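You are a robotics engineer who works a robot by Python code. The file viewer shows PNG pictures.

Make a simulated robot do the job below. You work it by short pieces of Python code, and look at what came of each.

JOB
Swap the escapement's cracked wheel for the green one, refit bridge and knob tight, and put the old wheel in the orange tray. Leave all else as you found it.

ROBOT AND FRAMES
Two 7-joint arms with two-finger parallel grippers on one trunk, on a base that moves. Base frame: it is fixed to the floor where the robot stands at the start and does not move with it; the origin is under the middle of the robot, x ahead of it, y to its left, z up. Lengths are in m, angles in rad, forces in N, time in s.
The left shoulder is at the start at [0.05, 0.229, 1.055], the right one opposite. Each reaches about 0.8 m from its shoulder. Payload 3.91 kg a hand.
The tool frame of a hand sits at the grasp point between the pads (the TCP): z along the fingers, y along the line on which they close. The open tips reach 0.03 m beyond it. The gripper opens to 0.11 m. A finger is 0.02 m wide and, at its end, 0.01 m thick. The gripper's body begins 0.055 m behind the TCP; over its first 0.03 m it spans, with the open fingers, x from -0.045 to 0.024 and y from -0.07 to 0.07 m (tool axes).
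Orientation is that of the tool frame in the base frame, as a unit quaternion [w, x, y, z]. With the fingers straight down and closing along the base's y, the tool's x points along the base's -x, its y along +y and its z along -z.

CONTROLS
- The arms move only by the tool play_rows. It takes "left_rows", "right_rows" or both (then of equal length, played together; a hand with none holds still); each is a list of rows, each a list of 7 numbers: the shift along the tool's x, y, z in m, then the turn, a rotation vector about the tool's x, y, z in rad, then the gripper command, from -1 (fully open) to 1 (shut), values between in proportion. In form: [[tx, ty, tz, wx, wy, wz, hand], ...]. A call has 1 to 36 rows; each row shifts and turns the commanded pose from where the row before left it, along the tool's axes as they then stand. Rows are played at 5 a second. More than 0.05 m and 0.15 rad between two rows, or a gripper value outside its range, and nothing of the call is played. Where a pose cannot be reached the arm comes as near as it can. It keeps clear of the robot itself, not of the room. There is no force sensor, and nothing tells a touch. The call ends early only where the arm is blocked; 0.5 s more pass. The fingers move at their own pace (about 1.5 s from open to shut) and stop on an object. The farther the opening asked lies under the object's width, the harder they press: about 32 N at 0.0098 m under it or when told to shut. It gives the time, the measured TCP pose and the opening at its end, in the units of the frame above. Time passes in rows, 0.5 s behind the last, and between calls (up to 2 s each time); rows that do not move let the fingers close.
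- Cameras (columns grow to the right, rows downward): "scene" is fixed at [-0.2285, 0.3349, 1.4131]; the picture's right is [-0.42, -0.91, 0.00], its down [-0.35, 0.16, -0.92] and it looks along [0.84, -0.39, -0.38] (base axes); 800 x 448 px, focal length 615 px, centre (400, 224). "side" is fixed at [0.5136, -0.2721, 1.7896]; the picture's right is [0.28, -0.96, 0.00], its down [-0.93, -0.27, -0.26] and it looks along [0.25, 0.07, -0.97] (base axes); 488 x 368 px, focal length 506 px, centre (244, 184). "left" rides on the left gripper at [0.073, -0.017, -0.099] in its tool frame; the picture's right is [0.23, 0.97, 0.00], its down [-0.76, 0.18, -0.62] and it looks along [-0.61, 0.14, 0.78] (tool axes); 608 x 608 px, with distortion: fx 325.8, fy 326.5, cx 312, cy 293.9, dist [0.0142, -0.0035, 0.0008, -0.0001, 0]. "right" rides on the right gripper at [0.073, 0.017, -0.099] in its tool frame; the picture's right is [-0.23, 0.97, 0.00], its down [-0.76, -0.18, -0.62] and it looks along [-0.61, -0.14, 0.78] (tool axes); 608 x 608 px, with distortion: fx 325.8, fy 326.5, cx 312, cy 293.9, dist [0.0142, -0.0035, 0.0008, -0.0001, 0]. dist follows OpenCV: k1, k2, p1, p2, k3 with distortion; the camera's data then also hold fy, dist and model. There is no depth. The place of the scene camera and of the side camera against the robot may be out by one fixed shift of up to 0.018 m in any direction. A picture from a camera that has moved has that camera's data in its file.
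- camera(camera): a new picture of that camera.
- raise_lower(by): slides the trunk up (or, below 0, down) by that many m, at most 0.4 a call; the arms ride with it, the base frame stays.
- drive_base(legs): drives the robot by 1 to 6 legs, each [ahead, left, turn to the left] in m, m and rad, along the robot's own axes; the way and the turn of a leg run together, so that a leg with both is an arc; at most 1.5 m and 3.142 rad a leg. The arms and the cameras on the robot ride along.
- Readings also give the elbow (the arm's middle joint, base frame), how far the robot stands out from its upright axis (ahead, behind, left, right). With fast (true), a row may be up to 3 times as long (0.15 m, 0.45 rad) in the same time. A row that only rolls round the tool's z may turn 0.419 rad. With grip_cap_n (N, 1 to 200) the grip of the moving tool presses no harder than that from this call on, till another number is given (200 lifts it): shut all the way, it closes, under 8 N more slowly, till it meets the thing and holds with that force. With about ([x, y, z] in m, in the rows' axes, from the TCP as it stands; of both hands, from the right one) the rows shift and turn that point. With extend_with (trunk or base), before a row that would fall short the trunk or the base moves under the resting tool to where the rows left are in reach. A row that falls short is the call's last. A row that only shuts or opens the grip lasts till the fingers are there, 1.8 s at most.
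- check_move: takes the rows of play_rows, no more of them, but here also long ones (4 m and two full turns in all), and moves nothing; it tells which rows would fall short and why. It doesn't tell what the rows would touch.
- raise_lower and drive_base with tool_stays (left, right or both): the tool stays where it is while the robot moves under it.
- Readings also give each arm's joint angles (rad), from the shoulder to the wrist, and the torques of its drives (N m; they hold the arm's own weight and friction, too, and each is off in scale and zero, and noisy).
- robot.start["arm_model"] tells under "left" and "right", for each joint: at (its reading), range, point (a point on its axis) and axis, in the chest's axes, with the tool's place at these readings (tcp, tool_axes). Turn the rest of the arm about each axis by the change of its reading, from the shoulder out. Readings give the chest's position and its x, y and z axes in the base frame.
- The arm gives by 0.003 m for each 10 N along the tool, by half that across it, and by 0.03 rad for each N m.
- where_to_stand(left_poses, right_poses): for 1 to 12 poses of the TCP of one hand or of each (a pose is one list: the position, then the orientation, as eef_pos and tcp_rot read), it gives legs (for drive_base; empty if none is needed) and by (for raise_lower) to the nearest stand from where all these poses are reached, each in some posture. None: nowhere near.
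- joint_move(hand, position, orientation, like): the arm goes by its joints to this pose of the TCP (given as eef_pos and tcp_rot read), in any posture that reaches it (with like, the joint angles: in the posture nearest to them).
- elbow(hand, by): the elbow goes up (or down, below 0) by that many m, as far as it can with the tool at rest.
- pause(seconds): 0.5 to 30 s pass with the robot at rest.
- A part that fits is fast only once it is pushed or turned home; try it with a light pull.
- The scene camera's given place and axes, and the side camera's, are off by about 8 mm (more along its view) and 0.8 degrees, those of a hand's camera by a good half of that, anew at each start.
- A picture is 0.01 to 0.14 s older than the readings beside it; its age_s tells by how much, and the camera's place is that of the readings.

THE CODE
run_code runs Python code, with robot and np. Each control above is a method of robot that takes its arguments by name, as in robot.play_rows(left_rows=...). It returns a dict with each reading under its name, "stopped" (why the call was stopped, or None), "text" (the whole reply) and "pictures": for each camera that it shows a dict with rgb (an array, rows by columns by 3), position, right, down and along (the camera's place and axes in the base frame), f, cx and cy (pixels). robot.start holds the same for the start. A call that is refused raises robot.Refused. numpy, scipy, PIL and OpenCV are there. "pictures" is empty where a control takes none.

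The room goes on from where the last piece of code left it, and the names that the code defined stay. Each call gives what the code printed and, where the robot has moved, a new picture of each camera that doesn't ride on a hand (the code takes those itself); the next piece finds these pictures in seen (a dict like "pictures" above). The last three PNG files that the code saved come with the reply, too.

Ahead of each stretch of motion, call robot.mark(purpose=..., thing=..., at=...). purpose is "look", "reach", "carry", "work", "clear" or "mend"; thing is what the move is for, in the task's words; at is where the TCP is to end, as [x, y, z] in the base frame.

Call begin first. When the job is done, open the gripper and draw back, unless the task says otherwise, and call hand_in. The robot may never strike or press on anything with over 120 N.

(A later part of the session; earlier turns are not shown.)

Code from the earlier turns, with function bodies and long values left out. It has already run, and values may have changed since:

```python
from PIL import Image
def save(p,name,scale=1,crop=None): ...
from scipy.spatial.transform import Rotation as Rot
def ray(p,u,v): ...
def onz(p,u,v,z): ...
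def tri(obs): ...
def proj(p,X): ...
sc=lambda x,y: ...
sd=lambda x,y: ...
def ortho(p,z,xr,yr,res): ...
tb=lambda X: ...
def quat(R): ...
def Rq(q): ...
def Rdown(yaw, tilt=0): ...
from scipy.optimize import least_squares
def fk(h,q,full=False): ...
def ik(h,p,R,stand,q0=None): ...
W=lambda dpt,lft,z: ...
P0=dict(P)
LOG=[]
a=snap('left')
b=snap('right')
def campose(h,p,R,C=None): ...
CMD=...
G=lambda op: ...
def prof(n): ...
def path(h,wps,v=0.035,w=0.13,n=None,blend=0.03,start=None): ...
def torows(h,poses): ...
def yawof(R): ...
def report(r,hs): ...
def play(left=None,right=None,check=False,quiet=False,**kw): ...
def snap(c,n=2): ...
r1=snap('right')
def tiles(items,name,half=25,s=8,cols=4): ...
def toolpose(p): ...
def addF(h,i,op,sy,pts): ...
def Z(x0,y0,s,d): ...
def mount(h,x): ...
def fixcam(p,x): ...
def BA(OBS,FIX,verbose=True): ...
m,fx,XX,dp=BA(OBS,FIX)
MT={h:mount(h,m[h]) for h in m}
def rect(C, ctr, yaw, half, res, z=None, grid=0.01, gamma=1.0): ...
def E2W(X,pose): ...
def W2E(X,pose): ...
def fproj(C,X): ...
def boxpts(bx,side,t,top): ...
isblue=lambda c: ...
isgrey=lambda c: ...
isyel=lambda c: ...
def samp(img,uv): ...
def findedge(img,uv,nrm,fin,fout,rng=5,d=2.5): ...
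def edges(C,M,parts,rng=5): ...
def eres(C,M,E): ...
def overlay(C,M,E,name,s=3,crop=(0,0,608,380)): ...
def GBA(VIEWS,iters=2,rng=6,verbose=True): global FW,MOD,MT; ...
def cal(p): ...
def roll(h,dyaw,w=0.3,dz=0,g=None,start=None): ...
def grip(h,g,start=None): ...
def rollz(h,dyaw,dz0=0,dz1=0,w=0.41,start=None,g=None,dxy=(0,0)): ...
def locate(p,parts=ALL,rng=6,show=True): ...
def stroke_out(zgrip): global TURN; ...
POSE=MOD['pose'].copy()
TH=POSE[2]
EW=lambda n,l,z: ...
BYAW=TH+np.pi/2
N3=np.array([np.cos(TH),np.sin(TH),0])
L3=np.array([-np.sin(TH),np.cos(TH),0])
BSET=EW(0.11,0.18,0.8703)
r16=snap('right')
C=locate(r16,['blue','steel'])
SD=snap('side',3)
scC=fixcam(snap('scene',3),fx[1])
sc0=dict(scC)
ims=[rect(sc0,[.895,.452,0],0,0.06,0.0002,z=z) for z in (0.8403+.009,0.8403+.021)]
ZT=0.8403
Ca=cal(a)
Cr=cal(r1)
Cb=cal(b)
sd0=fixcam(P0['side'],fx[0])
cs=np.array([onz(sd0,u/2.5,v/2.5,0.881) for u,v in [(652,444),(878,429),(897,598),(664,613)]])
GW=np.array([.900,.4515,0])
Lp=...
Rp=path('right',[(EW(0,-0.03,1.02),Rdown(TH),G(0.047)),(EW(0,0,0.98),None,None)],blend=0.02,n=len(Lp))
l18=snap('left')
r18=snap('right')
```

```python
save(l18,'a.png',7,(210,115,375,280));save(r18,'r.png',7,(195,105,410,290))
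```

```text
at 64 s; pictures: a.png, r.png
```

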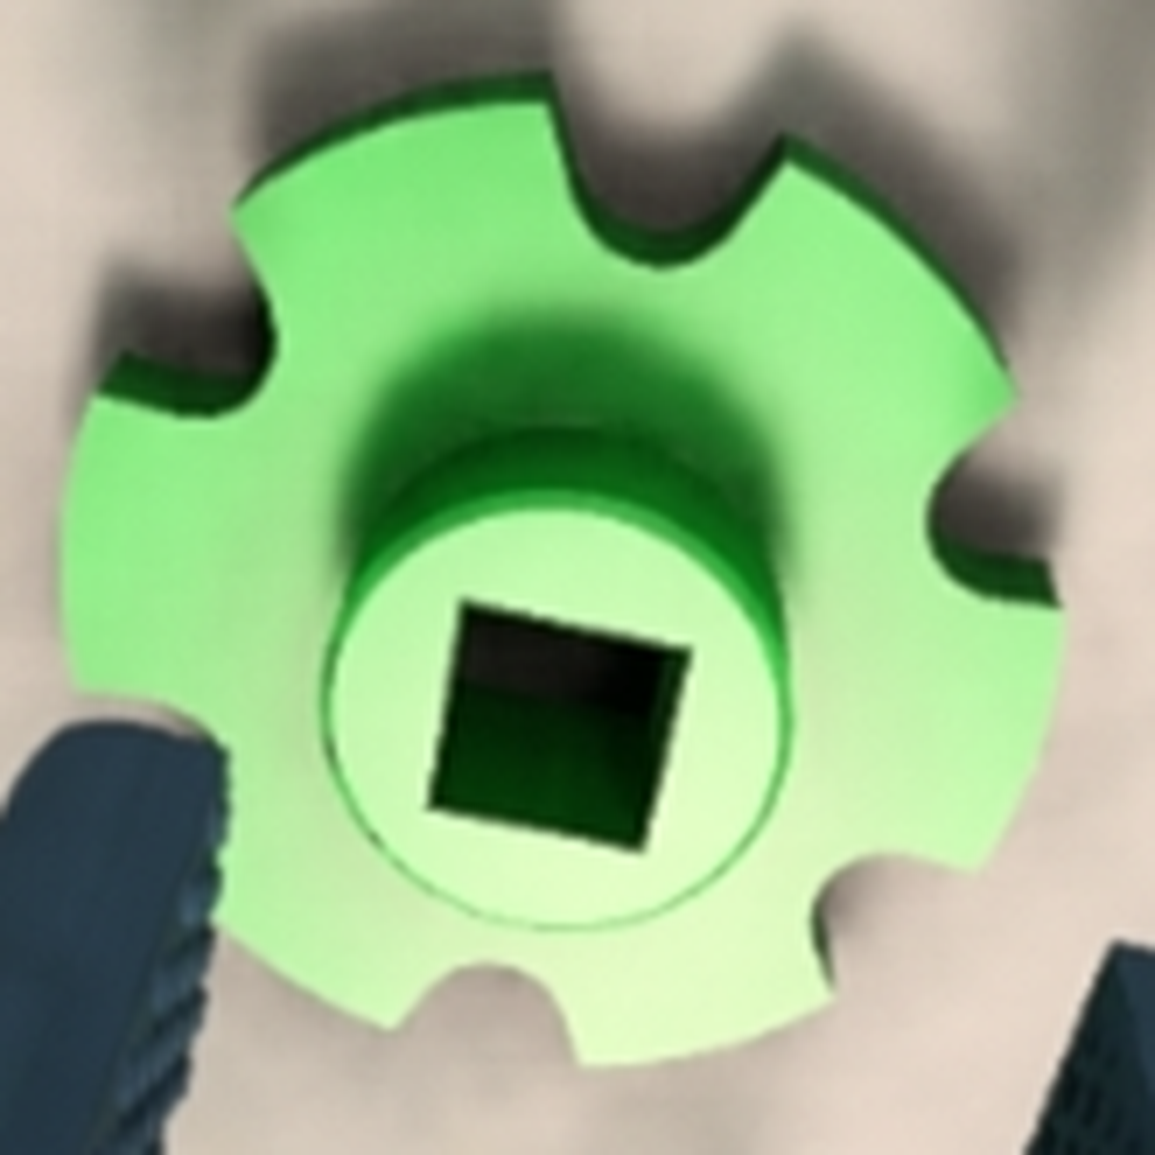

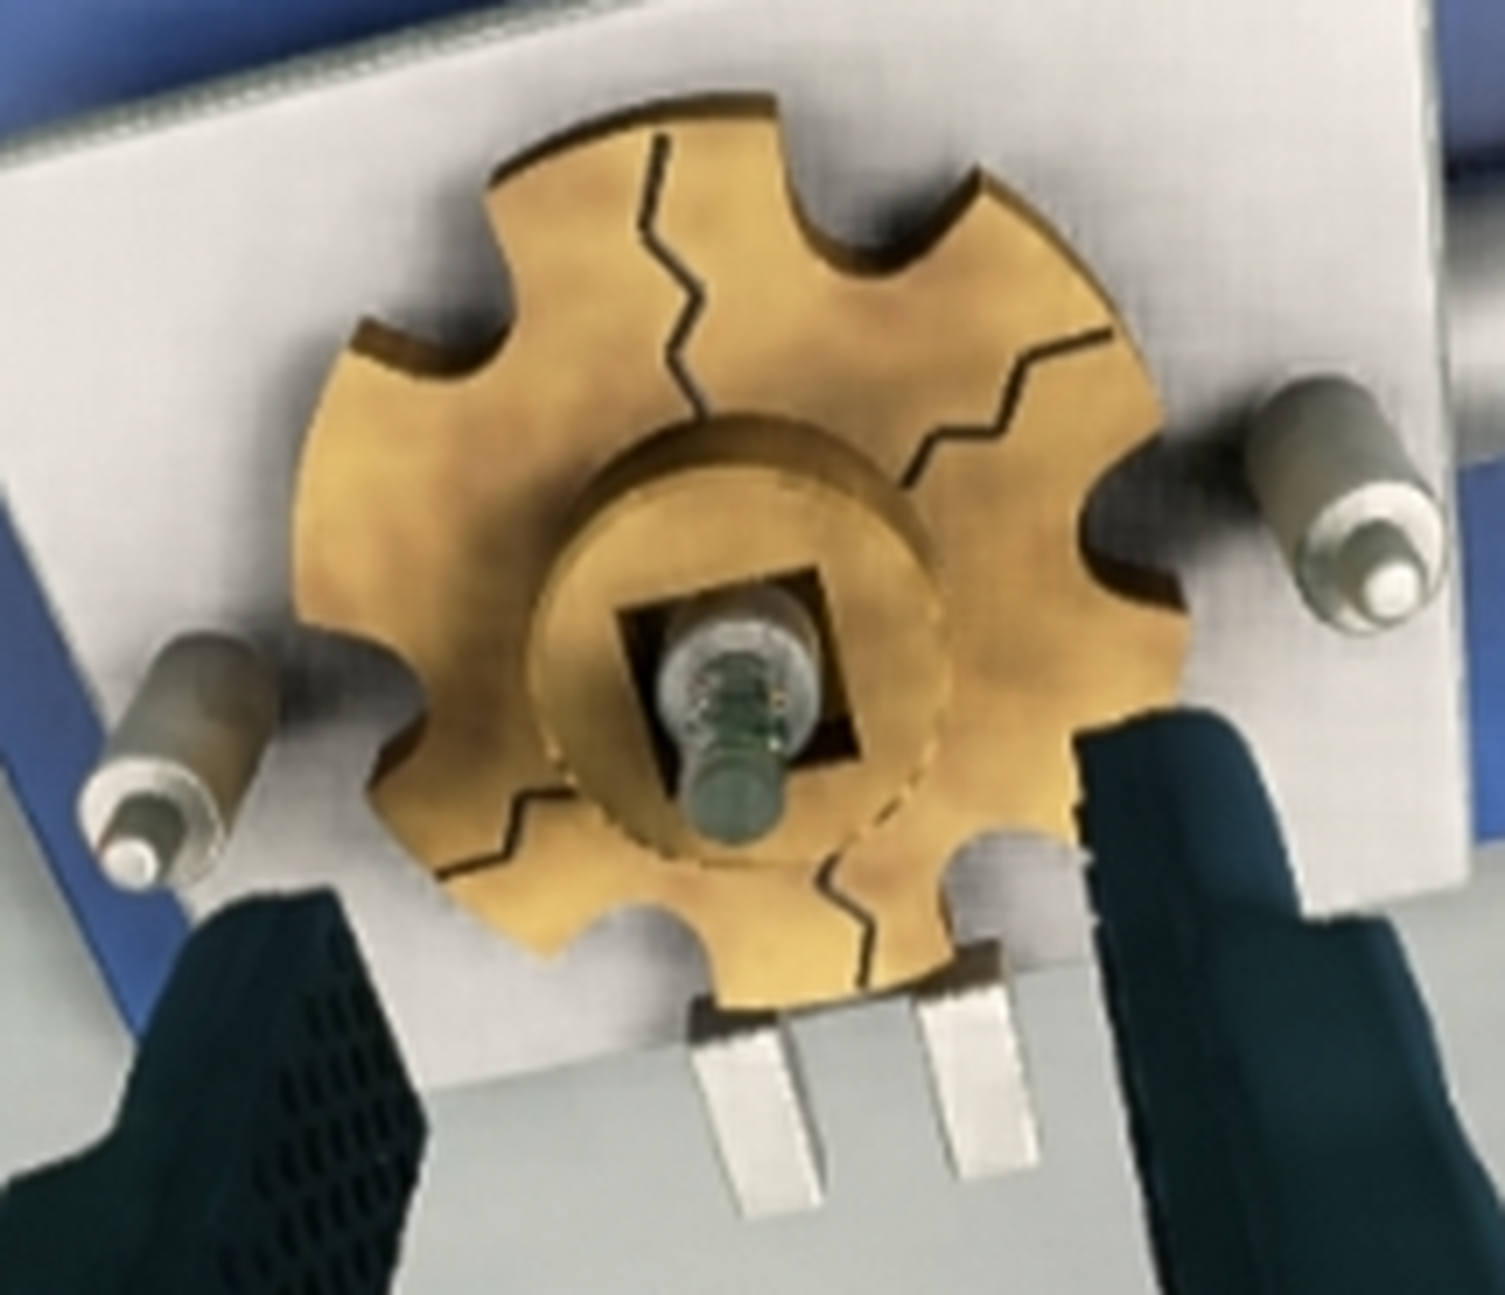

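```python
zz=lambda x0,y0,s,L:np.array([[x0+u/s,y0+v/s] for u,v in L])
old18T=zz(195,105,7,[(488,194),(777,121),(984,193),(1163,422),(1189,612),(951,958),(717,1008),(550,961),(366,794),(299,623),(347,349)])
old18S=zz(195,105,7,[(615,610),(817,565),(862,759)])
old16T=zz(385,80,6,[(663,499),(814,476),(897,502),(937,698),(846,824),(541,886),(478,795),(482,712),(560,578)])
old16S=zz(385,80,6,[(703,704),(811,680),(691,796)])
g18T=zz(210,115,7,[(231,214),(548,102),(789,163),(1017,402),(1063,609),(977,873),(833,997),(580,1066),(393,1031),(75,690),(97,395)])
g18S=zz(210,115,7,[(462,599),(693,650),(644,854),(427,807)])
def wheelpts(R,al,s,hub):
    an=np.radians(np.arange(6)*60)[:,None]+[-al,al];an=an.ravel()
    return np.c_[R*np.cos(an),R*np.sin(an),np.zeros(12)],np.array([[s,s,hub],[s,-s,hub],[-s,-s,hub],[-s,s,hub]])
def near(uv,obs): d=obs[:,None]-uv[None];i=np.argmin((d**2).sum(2),1);return d[np.arange(len(obs)),i].ravel()
C18,C16,CG=cal(r18),cal(r16),cal(l18)
def f(x):
    T,Sq=wheelpts(*x[:4]);res=[]
    for C,oT,oS,ps in [(C18,old18T,old18S,x[4:8]),(C16,old16T,old16S,x[4:8]),(CG,g18T,g18S,x[8:12])]:
        for X,o in ((T,oT),(Sq,oS)): res.append(near(fproj(C,E2W(X+[0,0,ps[3]],ps[:3])),o))
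    return np.concatenate(res)
s=least_squares(f,[.038,.3,.008,.013,.6995,.0006,TH,.8945,.9,.45,TH+.03,.849],x_scale=.001,loss='soft_l1')
print(s.x,np.sqrt(np.mean(s.fun**2)),np.degrees(s.x[[1,6,10]]),np.sqrt(np.diag(np.linalg.inv(s.jac.T@s.jac)))*.3e3);WM=s.x[:4].copy();OLDP=s.x[4:8].copy();GP=s.x[8:12].copy()
print('tool',CG['tp'],yawof(CG['tR']),'cmd',CMD['left'][0])
for n,A_,B_ in [('stud',(735,797),(815,795)),('pinR',(128,860),(446,826)),('pinL',(1391,589),(1117,690))]:
    X,e=tri([(C18,*zz(195,105,7,[A_])[0]),(C16,*zz(385,80,6,[B_])[0])]);print(n,W2E(X,POSE),e)
```

```text
[0.038  0.3066 0.0082 0.0141 0.6998 0.0007 0.3548 0.8939 0.9065 0.4538
 0.3994 0.8483] 0.34451907279245625 [17.5661 20.326  22.8823] [0.0589 0.9425 0.0419 0.1531 0.0727 0.0512 1.3392 0.1754 0.0772 0.1311
 1.2969 0.3372]
tool [0.9005 0.4502 0.9255] 1.9575427499695432 cmd [0.898  0.4515 0.925 ]
stud [[0.     0.0002 0.9291]] [0.0003, 0.0003]
pinR [[-0.0001 -0.0504  0.9166]] [0.0001, 0.0001]
pinL [[0.0002 0.0501 0.9163]] [0.0, 0.0]
at 64 s; pictures: none, as the robot has not moved
```

```python
GYAW=GP[2]+np.pi/2
GG=CMD['left'][0]+(np.array([GP[0],GP[1],GP[3]+0.0325])-CG['tp'])
Lp=path('left',[(GG+[0,0,0.018],Rdown(GYAW-0.003),G(0.048)),(GG,None,None)],v=0.014,blend=0.008)
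OG=np.array([0.6999,0.0004,0.9262])
Rp=path('right',[(OG+[0,0,0.03],Rdown(TH+0.002),G(0.045)),(OG,None,None)],v=0.014,blend=0.008)
Lp=path('left',[(GG+[0,0,0.018],Rdown(GYAW-0.003),G(0.048)),(GG,None,None)],v=0.014,blend=0.008,n=len(Rp))
play(Lp,Rp,check=True)
robot.mark(purpose='reach',thing='cracked wheel',at=list(OG))
play(Lp,Rp)
l19=snap('left');r19=snap('right');locate(r19,['blue','steel']);save(l19,'a.png',4,(150,130,450,380));save(r19,'r.png',2,(0,0,608,400))
```

```text
5 rows: every row is in reach
left t 65.2 pos [0.906  0.4539 0.8821] err mm [ 1.9 -1.1  1.8] rot err [-0.0039  0.005   0.0006] yaw 1.968 open 0.048 
   q [1.693, 0.623, -1.925, 0.51, -1.276, 1.527, -1.314] tq [16.13, -0.72, 1.78, -0.74, 0.14, 0.03, 0.0] chest z 1.0536
right t 65.2 pos [0.7    0.0001 0.9268] err mm [ 0.1 -0.3  0.6] rot err [0.002  0.0004 0.0042] yaw 0.36 open 0.0457 
   q [1.939, 0.264, -1.787, 1.749, -1.236, 1.4, -2.084] tq [7.66, 1.8, 7.52, -2.66, -0.08, -0.02, 0.02] chest z 1.0536
right seen at [0.7001 0.0002 0.9258] vs cmd [ 0.2 -0.2 -0.4] rot [2.1 4.7 4.1] n 149 rms 0.64
at 65 s; pictures: scene, side, a.png, r.png
```

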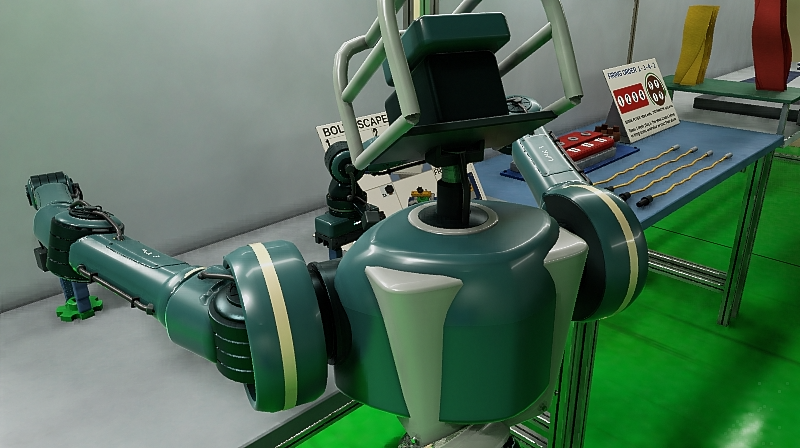

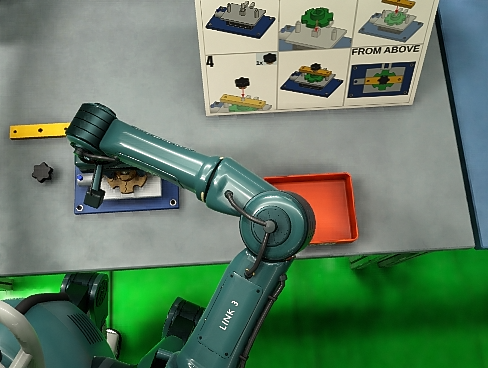

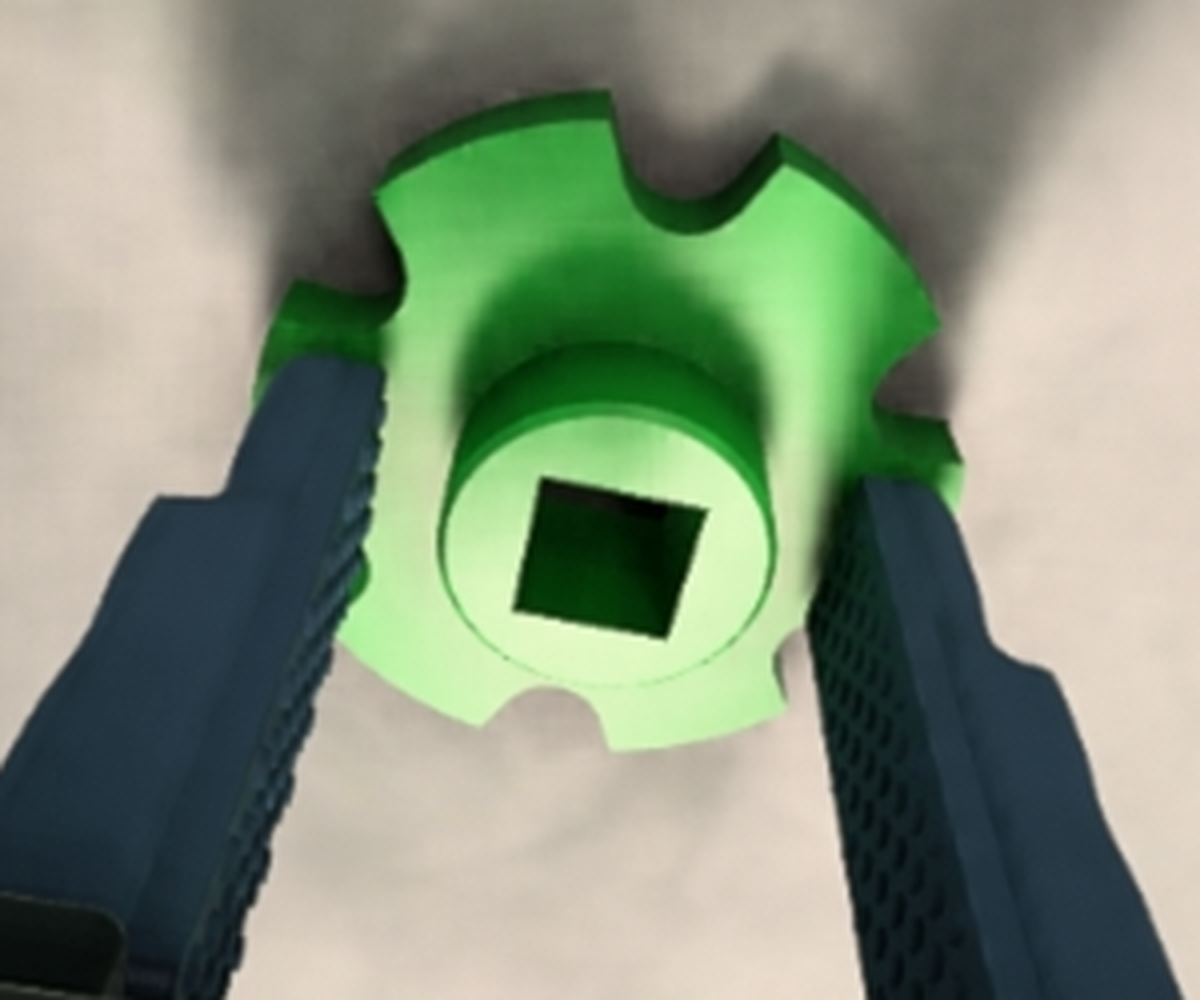

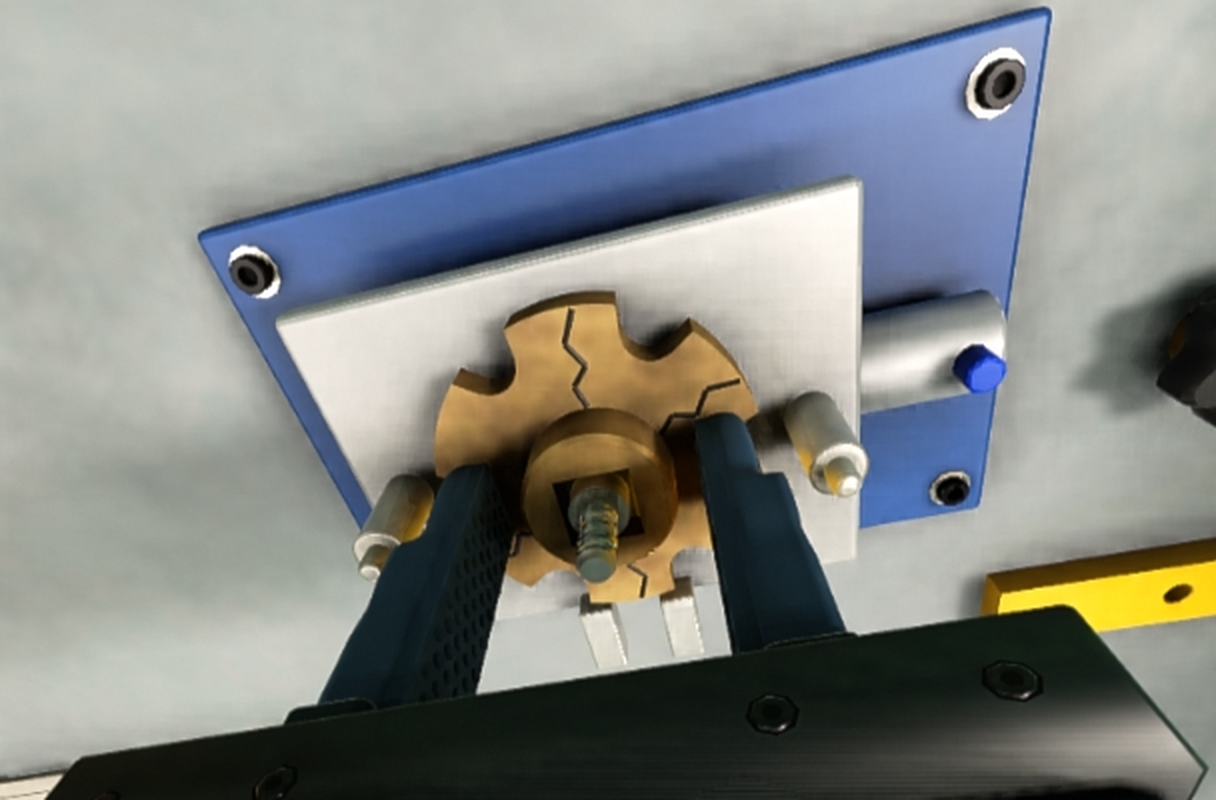

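```python
def fitwheel_tool(p,oT,oS,x0=None,tiltsd=0.02):
    # wheel pose in the tool frame: disc-top centre, rotation (wheel z up = -tool z)
    C=campose(p['cam'],np.zeros(3),np.eye(3),MT[p['cam']]);T,Sq=wheelpts(*WM)
    Rw0=Rdown(np.pi/2).T  # wheel axes (N,L,up) in the tool frame when tool yaw = wheel yaw + 90 deg
    def f(x):
        Rw=Rw0@Rot.from_rotvec(x[3:]).as_matrix()
        return np.r_[near(fproj(C,T@Rw.T+x[:3]),oT)/.4,near(fproj(C,Sq@Rw.T+x[:3]),oS)/.4,x[3:5]/tiltsd]
    s=least_squares(f,[0,0,.0325,0,0,0] if x0 is None else x0,x_scale=.001,loss='soft_l1')
    print('wheel in tool mm',(s.x[:3]*1e3).round(2),'rot mrad',(s.x[3:]*1e3).round(1),'rms',np.sqrt(np.mean(s.fun**2)).round(2))
    return s.x[:3],Rw0@Rot.from_rotvec(s.x[3:]).as_matrix()
fitwheel_tool(l19,zz(150,130,4,[(374,197),(609,121),(786,164),(941,325),(963,463),(787,711),(611,751),(481,727)]),zz(150,130,4,[(541,476),(709,509),(668,641),(512,611)]))
play(grip('left',1.0),grip('right',1.0))
robot.mark(purpose='carry',thing='cracked wheel',at=list(OG+[0,0,0.06]))
play(right=path('right',[(OG+[0,0,0.007],None,None)],v=0.004))
r20=snap('right');l20=snap('left');locate(r20,['blue','steel']);save(r20,'r.png',2,(0,0,608,400));save(l20,'a.png',4,(150,130,450,380))
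```

```text
wheel in tool mm [-0.04 -0.15 32.98] rot mrad [ 5.5 -8.1  4.3] rms 0.57
left t 65.9 pos [0.906  0.4539 0.8821] err mm [ 1.9 -1.1  1.8] rot err [-0.0022  0.0039  0.0006] yaw 1.968 open 0.0326 
   q [1.695, 0.625, -1.925, 0.511, -1.276, 1.527, -1.312] tq [16.37, 0.01, 1.78, -1.27, 0.13, -0.01, -0.02] chest z 1.0536
right t 65.9 pos [0.7002 0.0006 0.9269] err mm [0.3 0.2 0.7] rot err [0.002  0.0004 0.0042] yaw 0.36 open 0.0325 
   q [1.939, 0.262, -1.787, 1.747, -1.236, 1.4, -2.084] tq [8.01, 2.21, 7.72, -2.4, 0.08, 0.09, -0.01] chest z 1.0536
right t 66.7 pos [ 0.7005 -0.0005  0.9327] err mm [ 0.6 -0.9 -0.5] rot err [0.002  0.0004 0.0042] yaw 0.36 open 0.0325 
   q [1.948, 0.264, -1.777, 1.742, -1.225, 1.414, -2.087] tq [8.4, 2.57, 8.32, -2.95, 0.14, 0.05, -0.04] chest z 1.0536
right seen at [0.7003 0.0009 0.9328] vs cmd [ 0.4  0.5 -0.4] rot [2.  2.4 3.9] n 155 rms 0.5
at 67 s; pictures: scene, side, r.png, a.png
```

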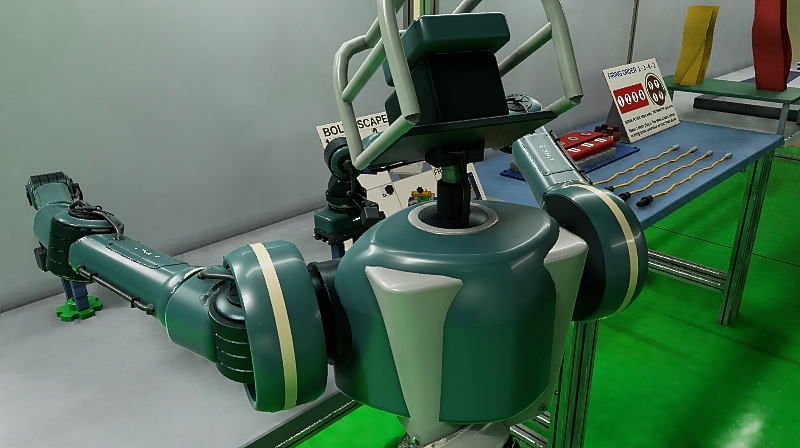

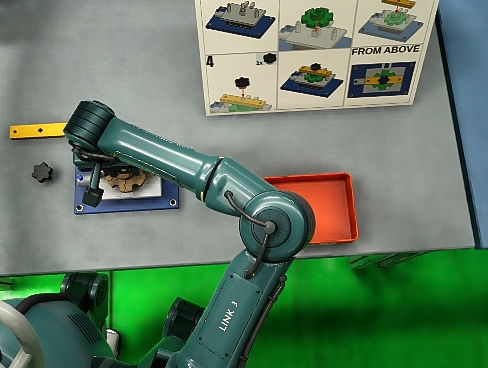

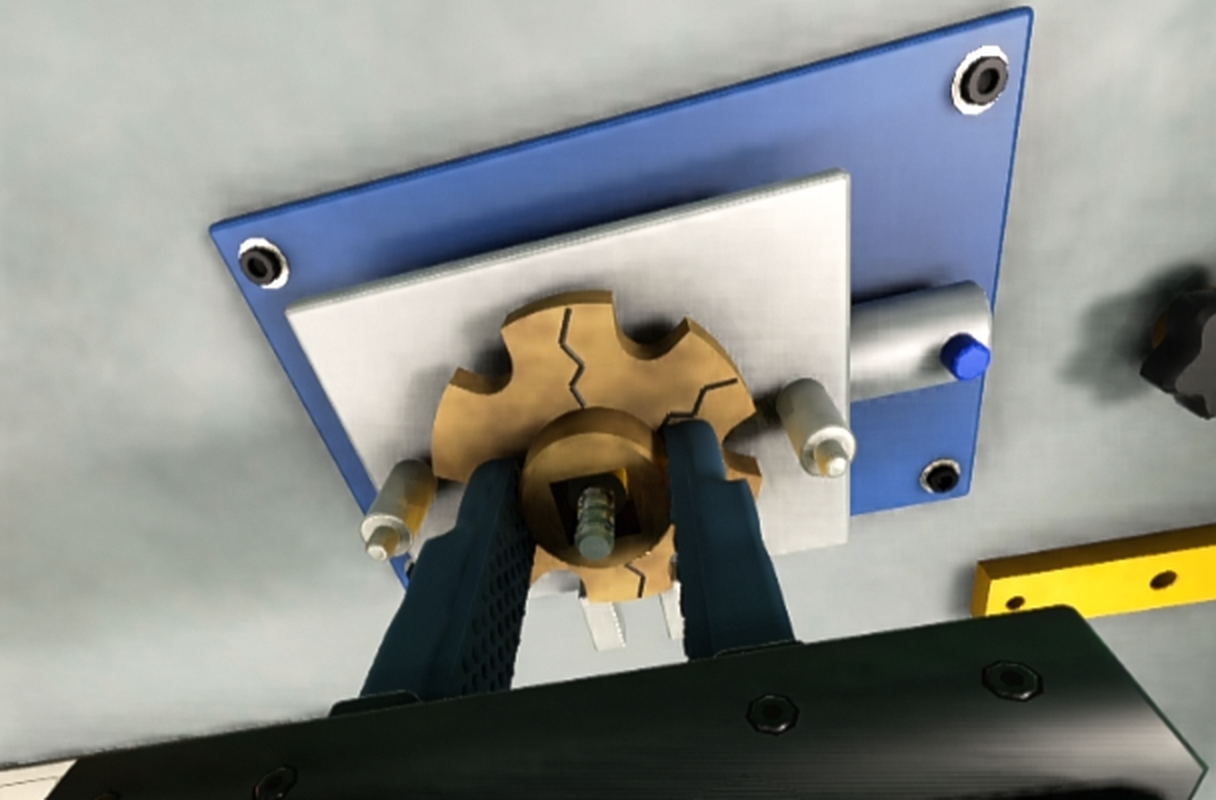

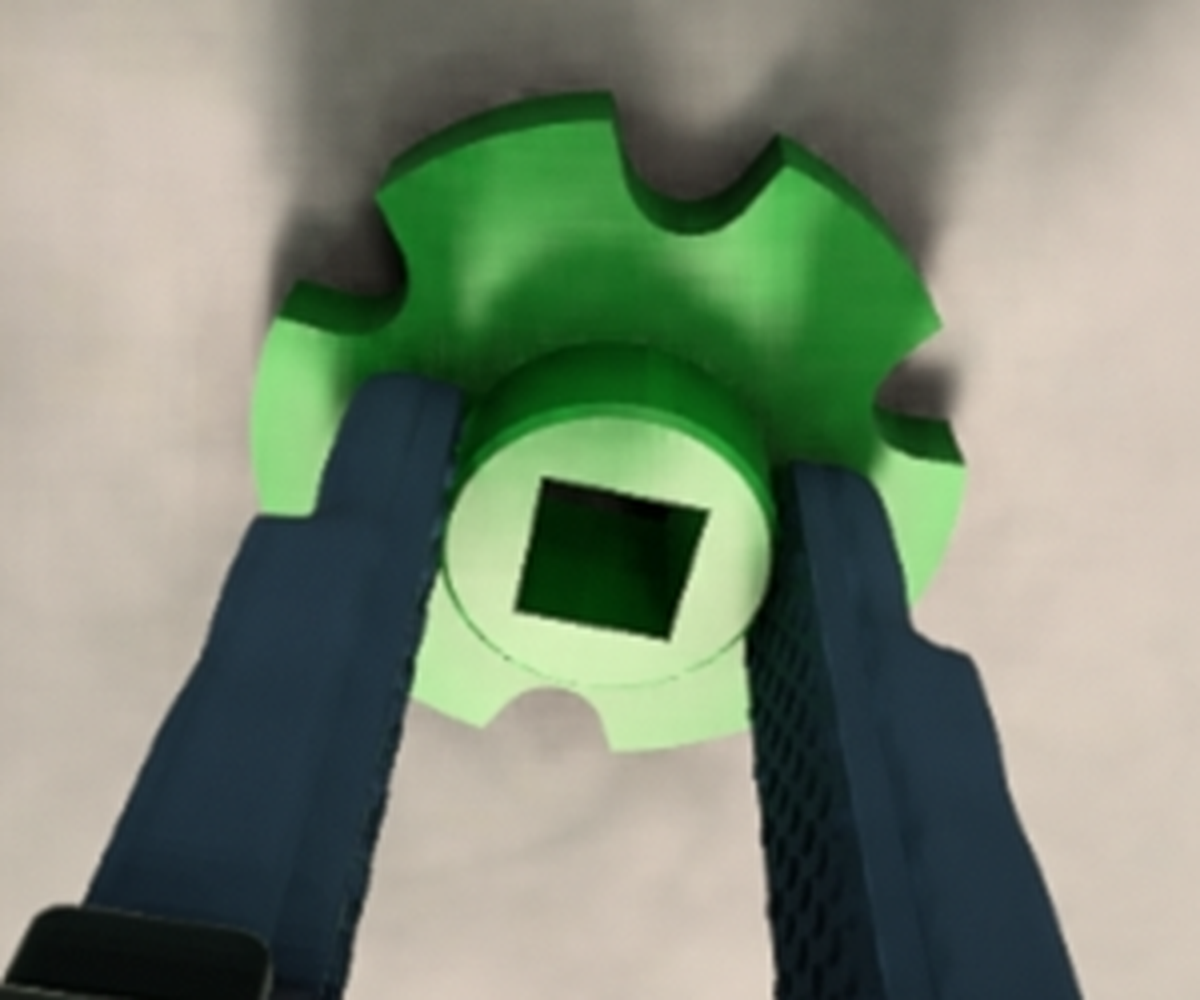

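```python
TRAY=np.array([0.7372,-0.3412,0.8832])
Rp=path('right',[(OG+[0,0,0.048],None,None)],v=0.013)
Rp+=path('right',[(OG+[0,0,0.07],None,None),(TRAY*[1,1,0]+[-0.002,0.02,0.985],Rdown(0.1),None),(TRAY+[0,0,0.05],None,None),(TRAY+[0,0,0.012],None,None)],v=0.036,blend=0.02,start=Rp[-1])
Rp+=path('right',[(TRAY,None,None)],v=0.006,start=Rp[-1])
GA=EW(0,0,0.985)-np.array([0.0012,0.0005,0.001])
Lp=path('left',[(GG+[-0.004,-0.003,0.05],None,None),(EW(0.22,0.23,0.99),None,None),(GA+[0,0,0.012],Rdown(BYAW-0.004),None),(GA,None,None)],blend=0.02,n=len(Rp))
print([round(float(np.linalg.norm((x[0]-y[0])[:2])),2) for x,y in zip(Lp,Rp)]);print([W2E(x[0],POSE)[0].round(3).tolist() for x in Rp])
play(Lp,Rp,check=True)
```

```text
[0.5, 0.5, 0.49, 0.47, 0.45, 0.42, 0.4, 0.39, 0.4, 0.4, 0.4, 0.41, 0.41, 0.42, 0.42, 0.43, 0.43, 0.42, 0.4, 0.37, 0.35, 0.34, 0.34]
[[0.0, -0.0, 0.938], [0.0, -0.0, 0.949], [0.0, -0.0, 0.959], [0.0, -0.0, 0.969], [0.0, -0.0, 0.974], [0.0, -0.0, 0.983], [-0.002, -0.008, 0.992], [-0.007, -0.028, 0.995], [-0.015, -0.061, 0.994], [-0.023, -0.094, 0.993], [-0.031, -0.126, 0.992], [-0.039, -0.159, 0.991], [-0.048, -0.192, 0.989], [-0.056, -0.225, 0.988], [-0.064, -0.258, 0.987], [-0.072, -0.29, 0.986], [-0.079, -0.316, 0.975], [-0.082, -0.329, 0.945], [-0.083, -0.333, 0.92], [-0.083, -0.334, 0.904], [-0.083, -0.334, 0.895], [-0.083, -0.334, 0.889], [-0.083, -0.334, 0.883]]
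23 rows: every row is in reach
at 67 s; pictures: scene, side
```

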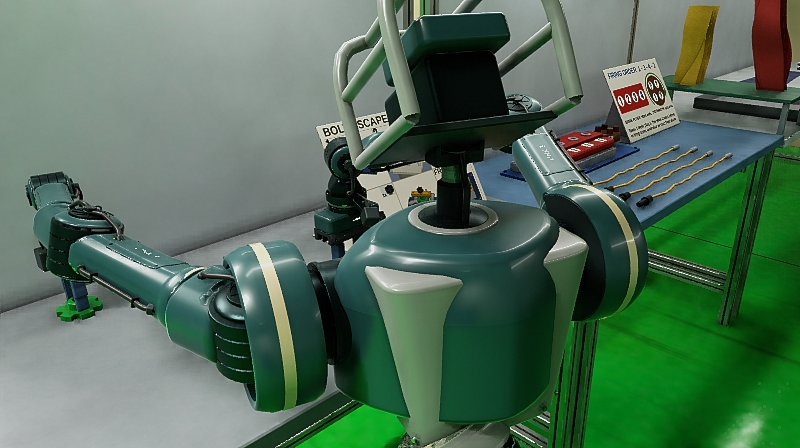

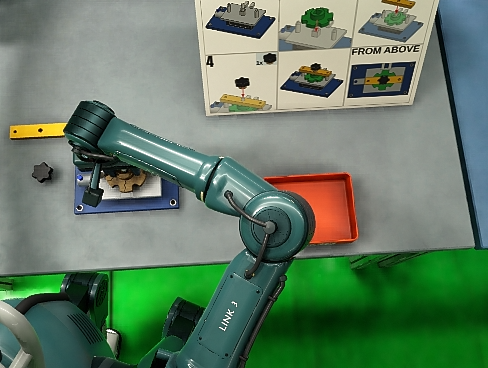

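```python
robot.mark(purpose='carry',thing='cracked wheel',at=list(TRAY))
play(Lp,Rp)
r21=snap('right');l21=snap('left');locate(l21,['blue','steel']);save(r21,'r.png',2,(0,0,608,400));save(l21,'a.png',4,(150,30,450,380))
```

```text
left t 71.8 pos [ 0.7001 -0.0005  0.9832] err mm [ 1.8 -0.6 -0.8] rot err [ 0.0011  0.0016 -0.0015] yaw 1.919 open 0.0326 
   q [2.101, 0.251, -1.806, 1.691, -1.065, 1.435, 0.12] tq [12.52, 2.29, 4.94, -2.15, -0.04, 0.02, 0.0] chest z 1.0554
right t 71.8 pos [ 0.7375 -0.3397  0.8843] err mm [0.3 1.5 1.1] rot err [-0.0001  0.002   0.002 ] yaw 0.102 open 0.0325 
   q [1.915, 1.154, -1.939, 1.829, -1.45, 1.489, -2.595] tq [5.2, -1.18, 7.12, -0.59, 0.12, -0.03, -0.01] chest z 1.0554
left seen at [0.6992 0.0005 0.985 ] vs cmd [0.9 0.4 1. ] rot [2.2 1.7 0.7] n 107 rms 0.44
at 72 s; pictures: scene, side, r.png, a.png
```

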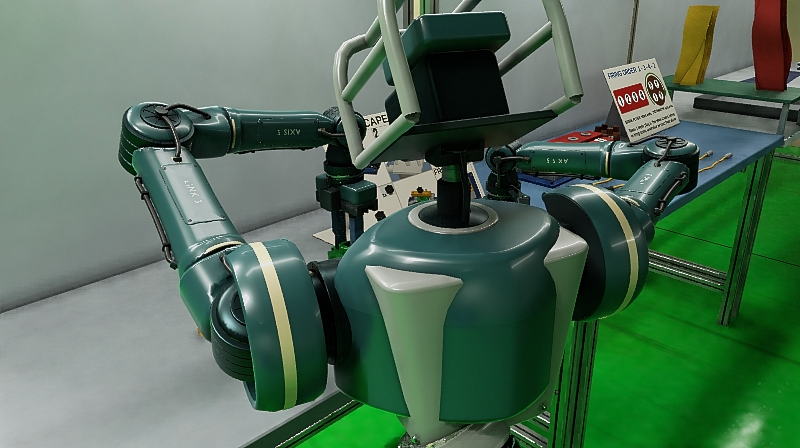

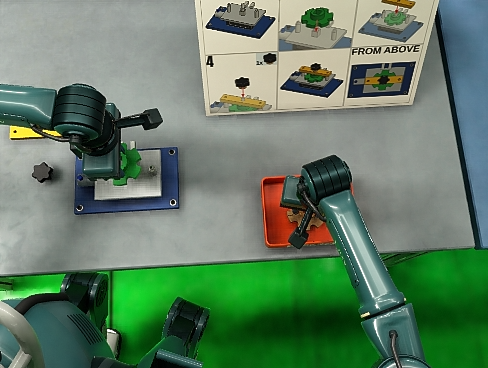

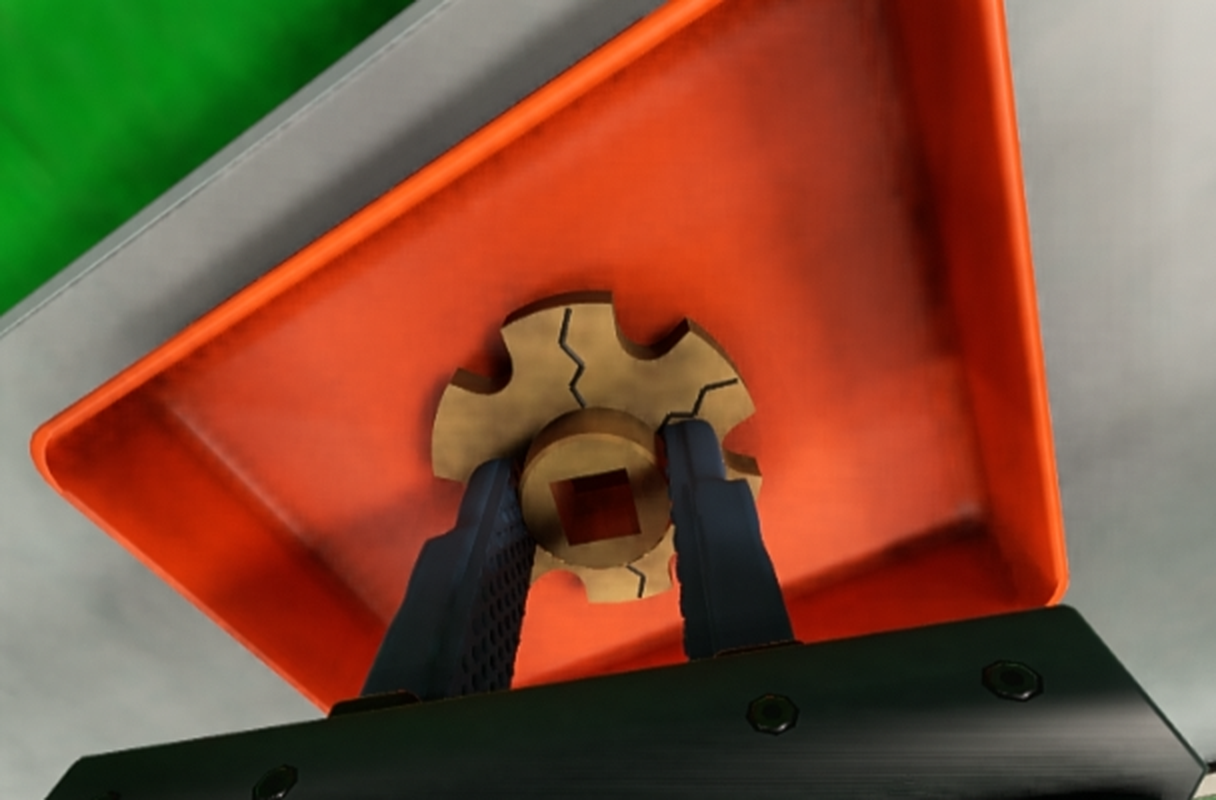

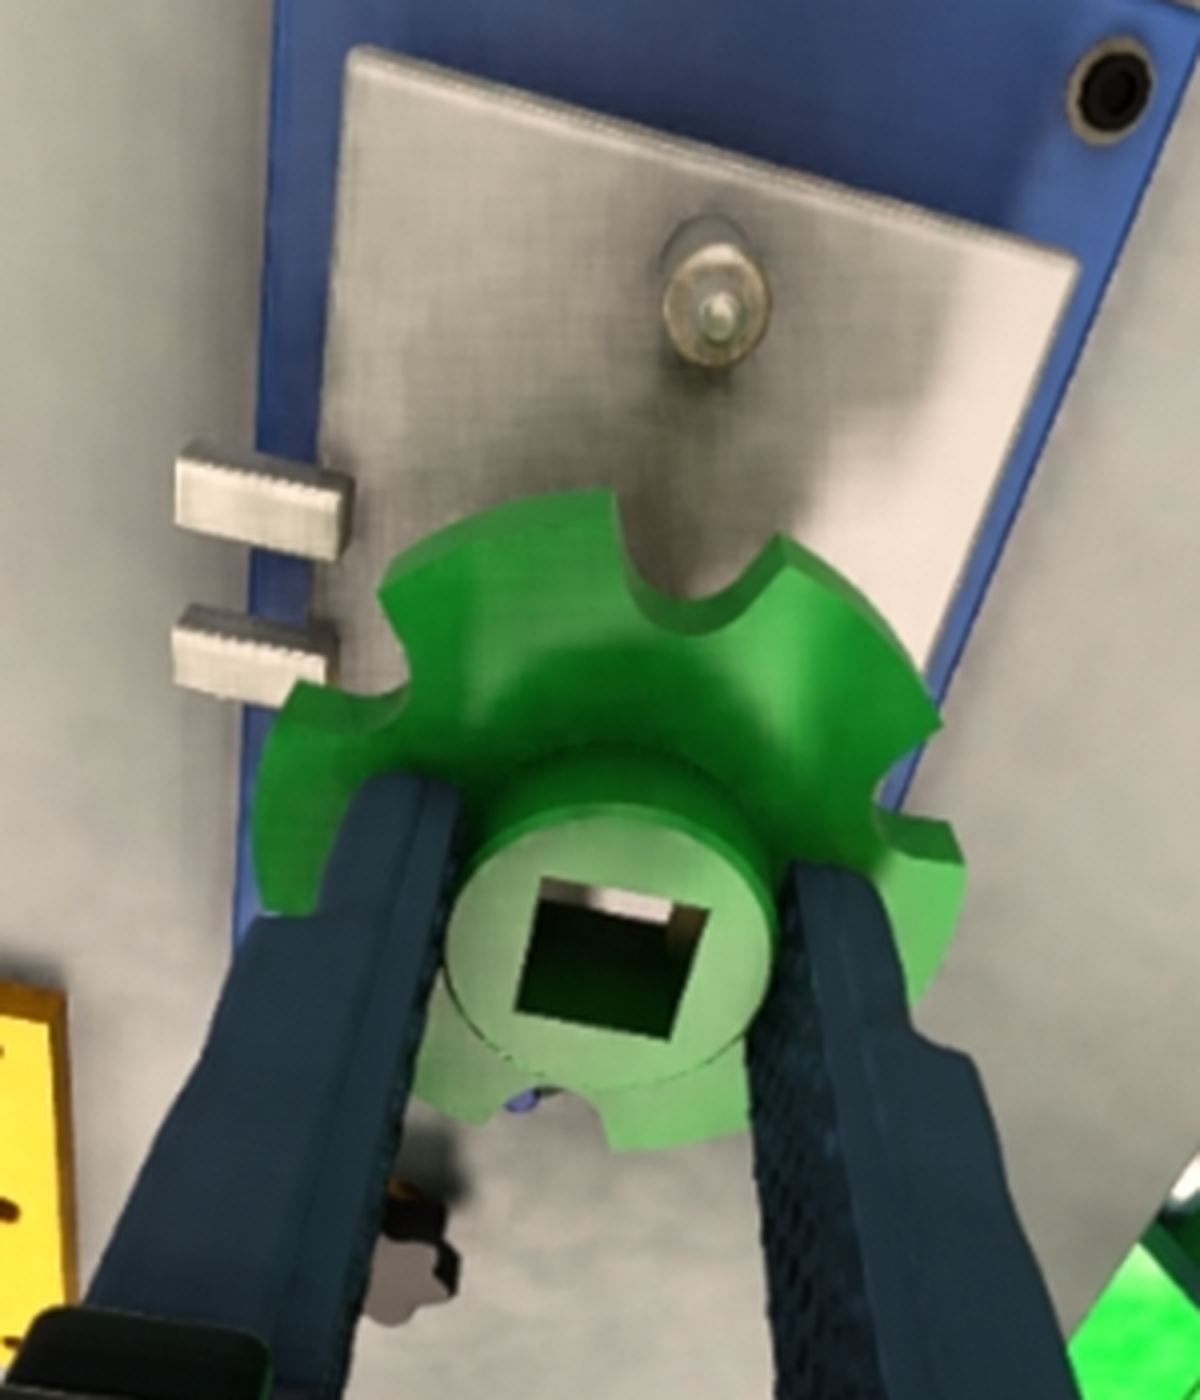

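```python
gt,gR=fitwheel_tool(l21,zz(150,30,4,[(378,594),(611,521),(787,565),(943,724),(965,864),(612,1151),(483,1127),(283,715)]),zz(150,30,4,[(542,876),(711,910),(670,1041),(514,1010)]))
def wheelerr(C):
    c=C['tp']+C['tR']@gt;Rw=C['tR']@gR;bot=c-Rw[:,2]*0.008
    e=W2E(bot,POSE)[0];ya=np.arctan2(Rw[1,0],Rw[0,0])-TH
    print('wheel bottom n,l mm',(e[:2]*1e3).round(2),'z',e[2].round(4),'yaw err mrad',round(ya*1e3,1),'axis',(Rw[:2,2]*1e3).round(1));return e,ya
e,ya=wheelerr(cal(l21))
robot.mark(purpose='clear',thing='cracked wheel',at=[0.675,-0.215,1.11])
play(right=grip('right',G(0.055)))
r22=snap('right')
p,R,g=CMD['left'];tgt=p-e[0]*N3-e[1]*L3+[0,0,0.9135-e[2]]
Rp=path('right',[(TRAY+[0,0,0.07],None,None),([0.672,-0.212,1.11],Rdown(0.344),None)],v=0.036,blend=0.03)
Lp=path('left',[(tgt,Rot.from_rotvec([0,0,-ya]).as_matrix()@R,None)],n=len(Rp))
robot.mark(purpose='carry',thing='green wheel',at=list(tgt))
play(Lp,Rp)
r23=snap('right');l23=snap('left');C=locate(l23,['blue','steel']);e,ya=wheelerr(C);save(r23,'r.png',2.5,(0,40,608,340));save(l23,'a.png',4,(150,30,450,380))
```

```text
wheel in tool mm [-0.07  0.12 33.23] rot mrad [ 6.1 -0.8  3.8] rms 0.84
wheel bottom n,l mm [-0.51  0.21] z 0.9438 yaw err mrad 0.5 axis [ 3.  -8.1]
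right t 72.3 pos [ 0.7377 -0.3395  0.8841] err mm [0.5 1.7 0.9] rot err [0.002  0.0001 0.002 ] yaw 0.102 open 0.0548 
   q [1.915, 1.155, -1.939, 1.829, -1.45, 1.487, -2.595] tq [5.1, -0.73, 7.22, -0.47, 0.15, 0.12, -0.09] chest z 1.0553
left t 75.0 pos [0.7003 0.001  0.9555] err mm [1.4 0.9 1.8] rot err [0.0011 0.0016 0.0006] yaw 1.921 open 0.0326 
   q [2.058, 0.25, -1.838, 1.721, -1.114, 1.382, 0.14] tq [13.25, 1.81, 5.52, -1.75, 0.08, 0.02, 0.0] chest z 1.0554
right t 75.0 pos [ 0.6721 -0.2123  1.1108] err mm [ 0.1 -0.3  0.8] rot err [ 0.      0.     -0.0065] yaw 0.338 open 0.0548 
   q [2.286, 0.846, -1.655, 1.824, -0.983, 1.881, -2.431] tq [5.66, -1.4, 6.4, -3.57, 0.01, 0.02, 0.02] chest z 1.0554
left seen at [0.6997 0.001  0.9558] vs cmd [0.8 0.9 2. ] rot [1.7 0.  1.6] n 107 rms 0.32
wheel bottom n,l mm [0.16 0.46] z 0.9145 yaw err mrad 0.9 axis [ 1.3 -7.7]
at 75 s; pictures: scene, side, r.png, a.png
```

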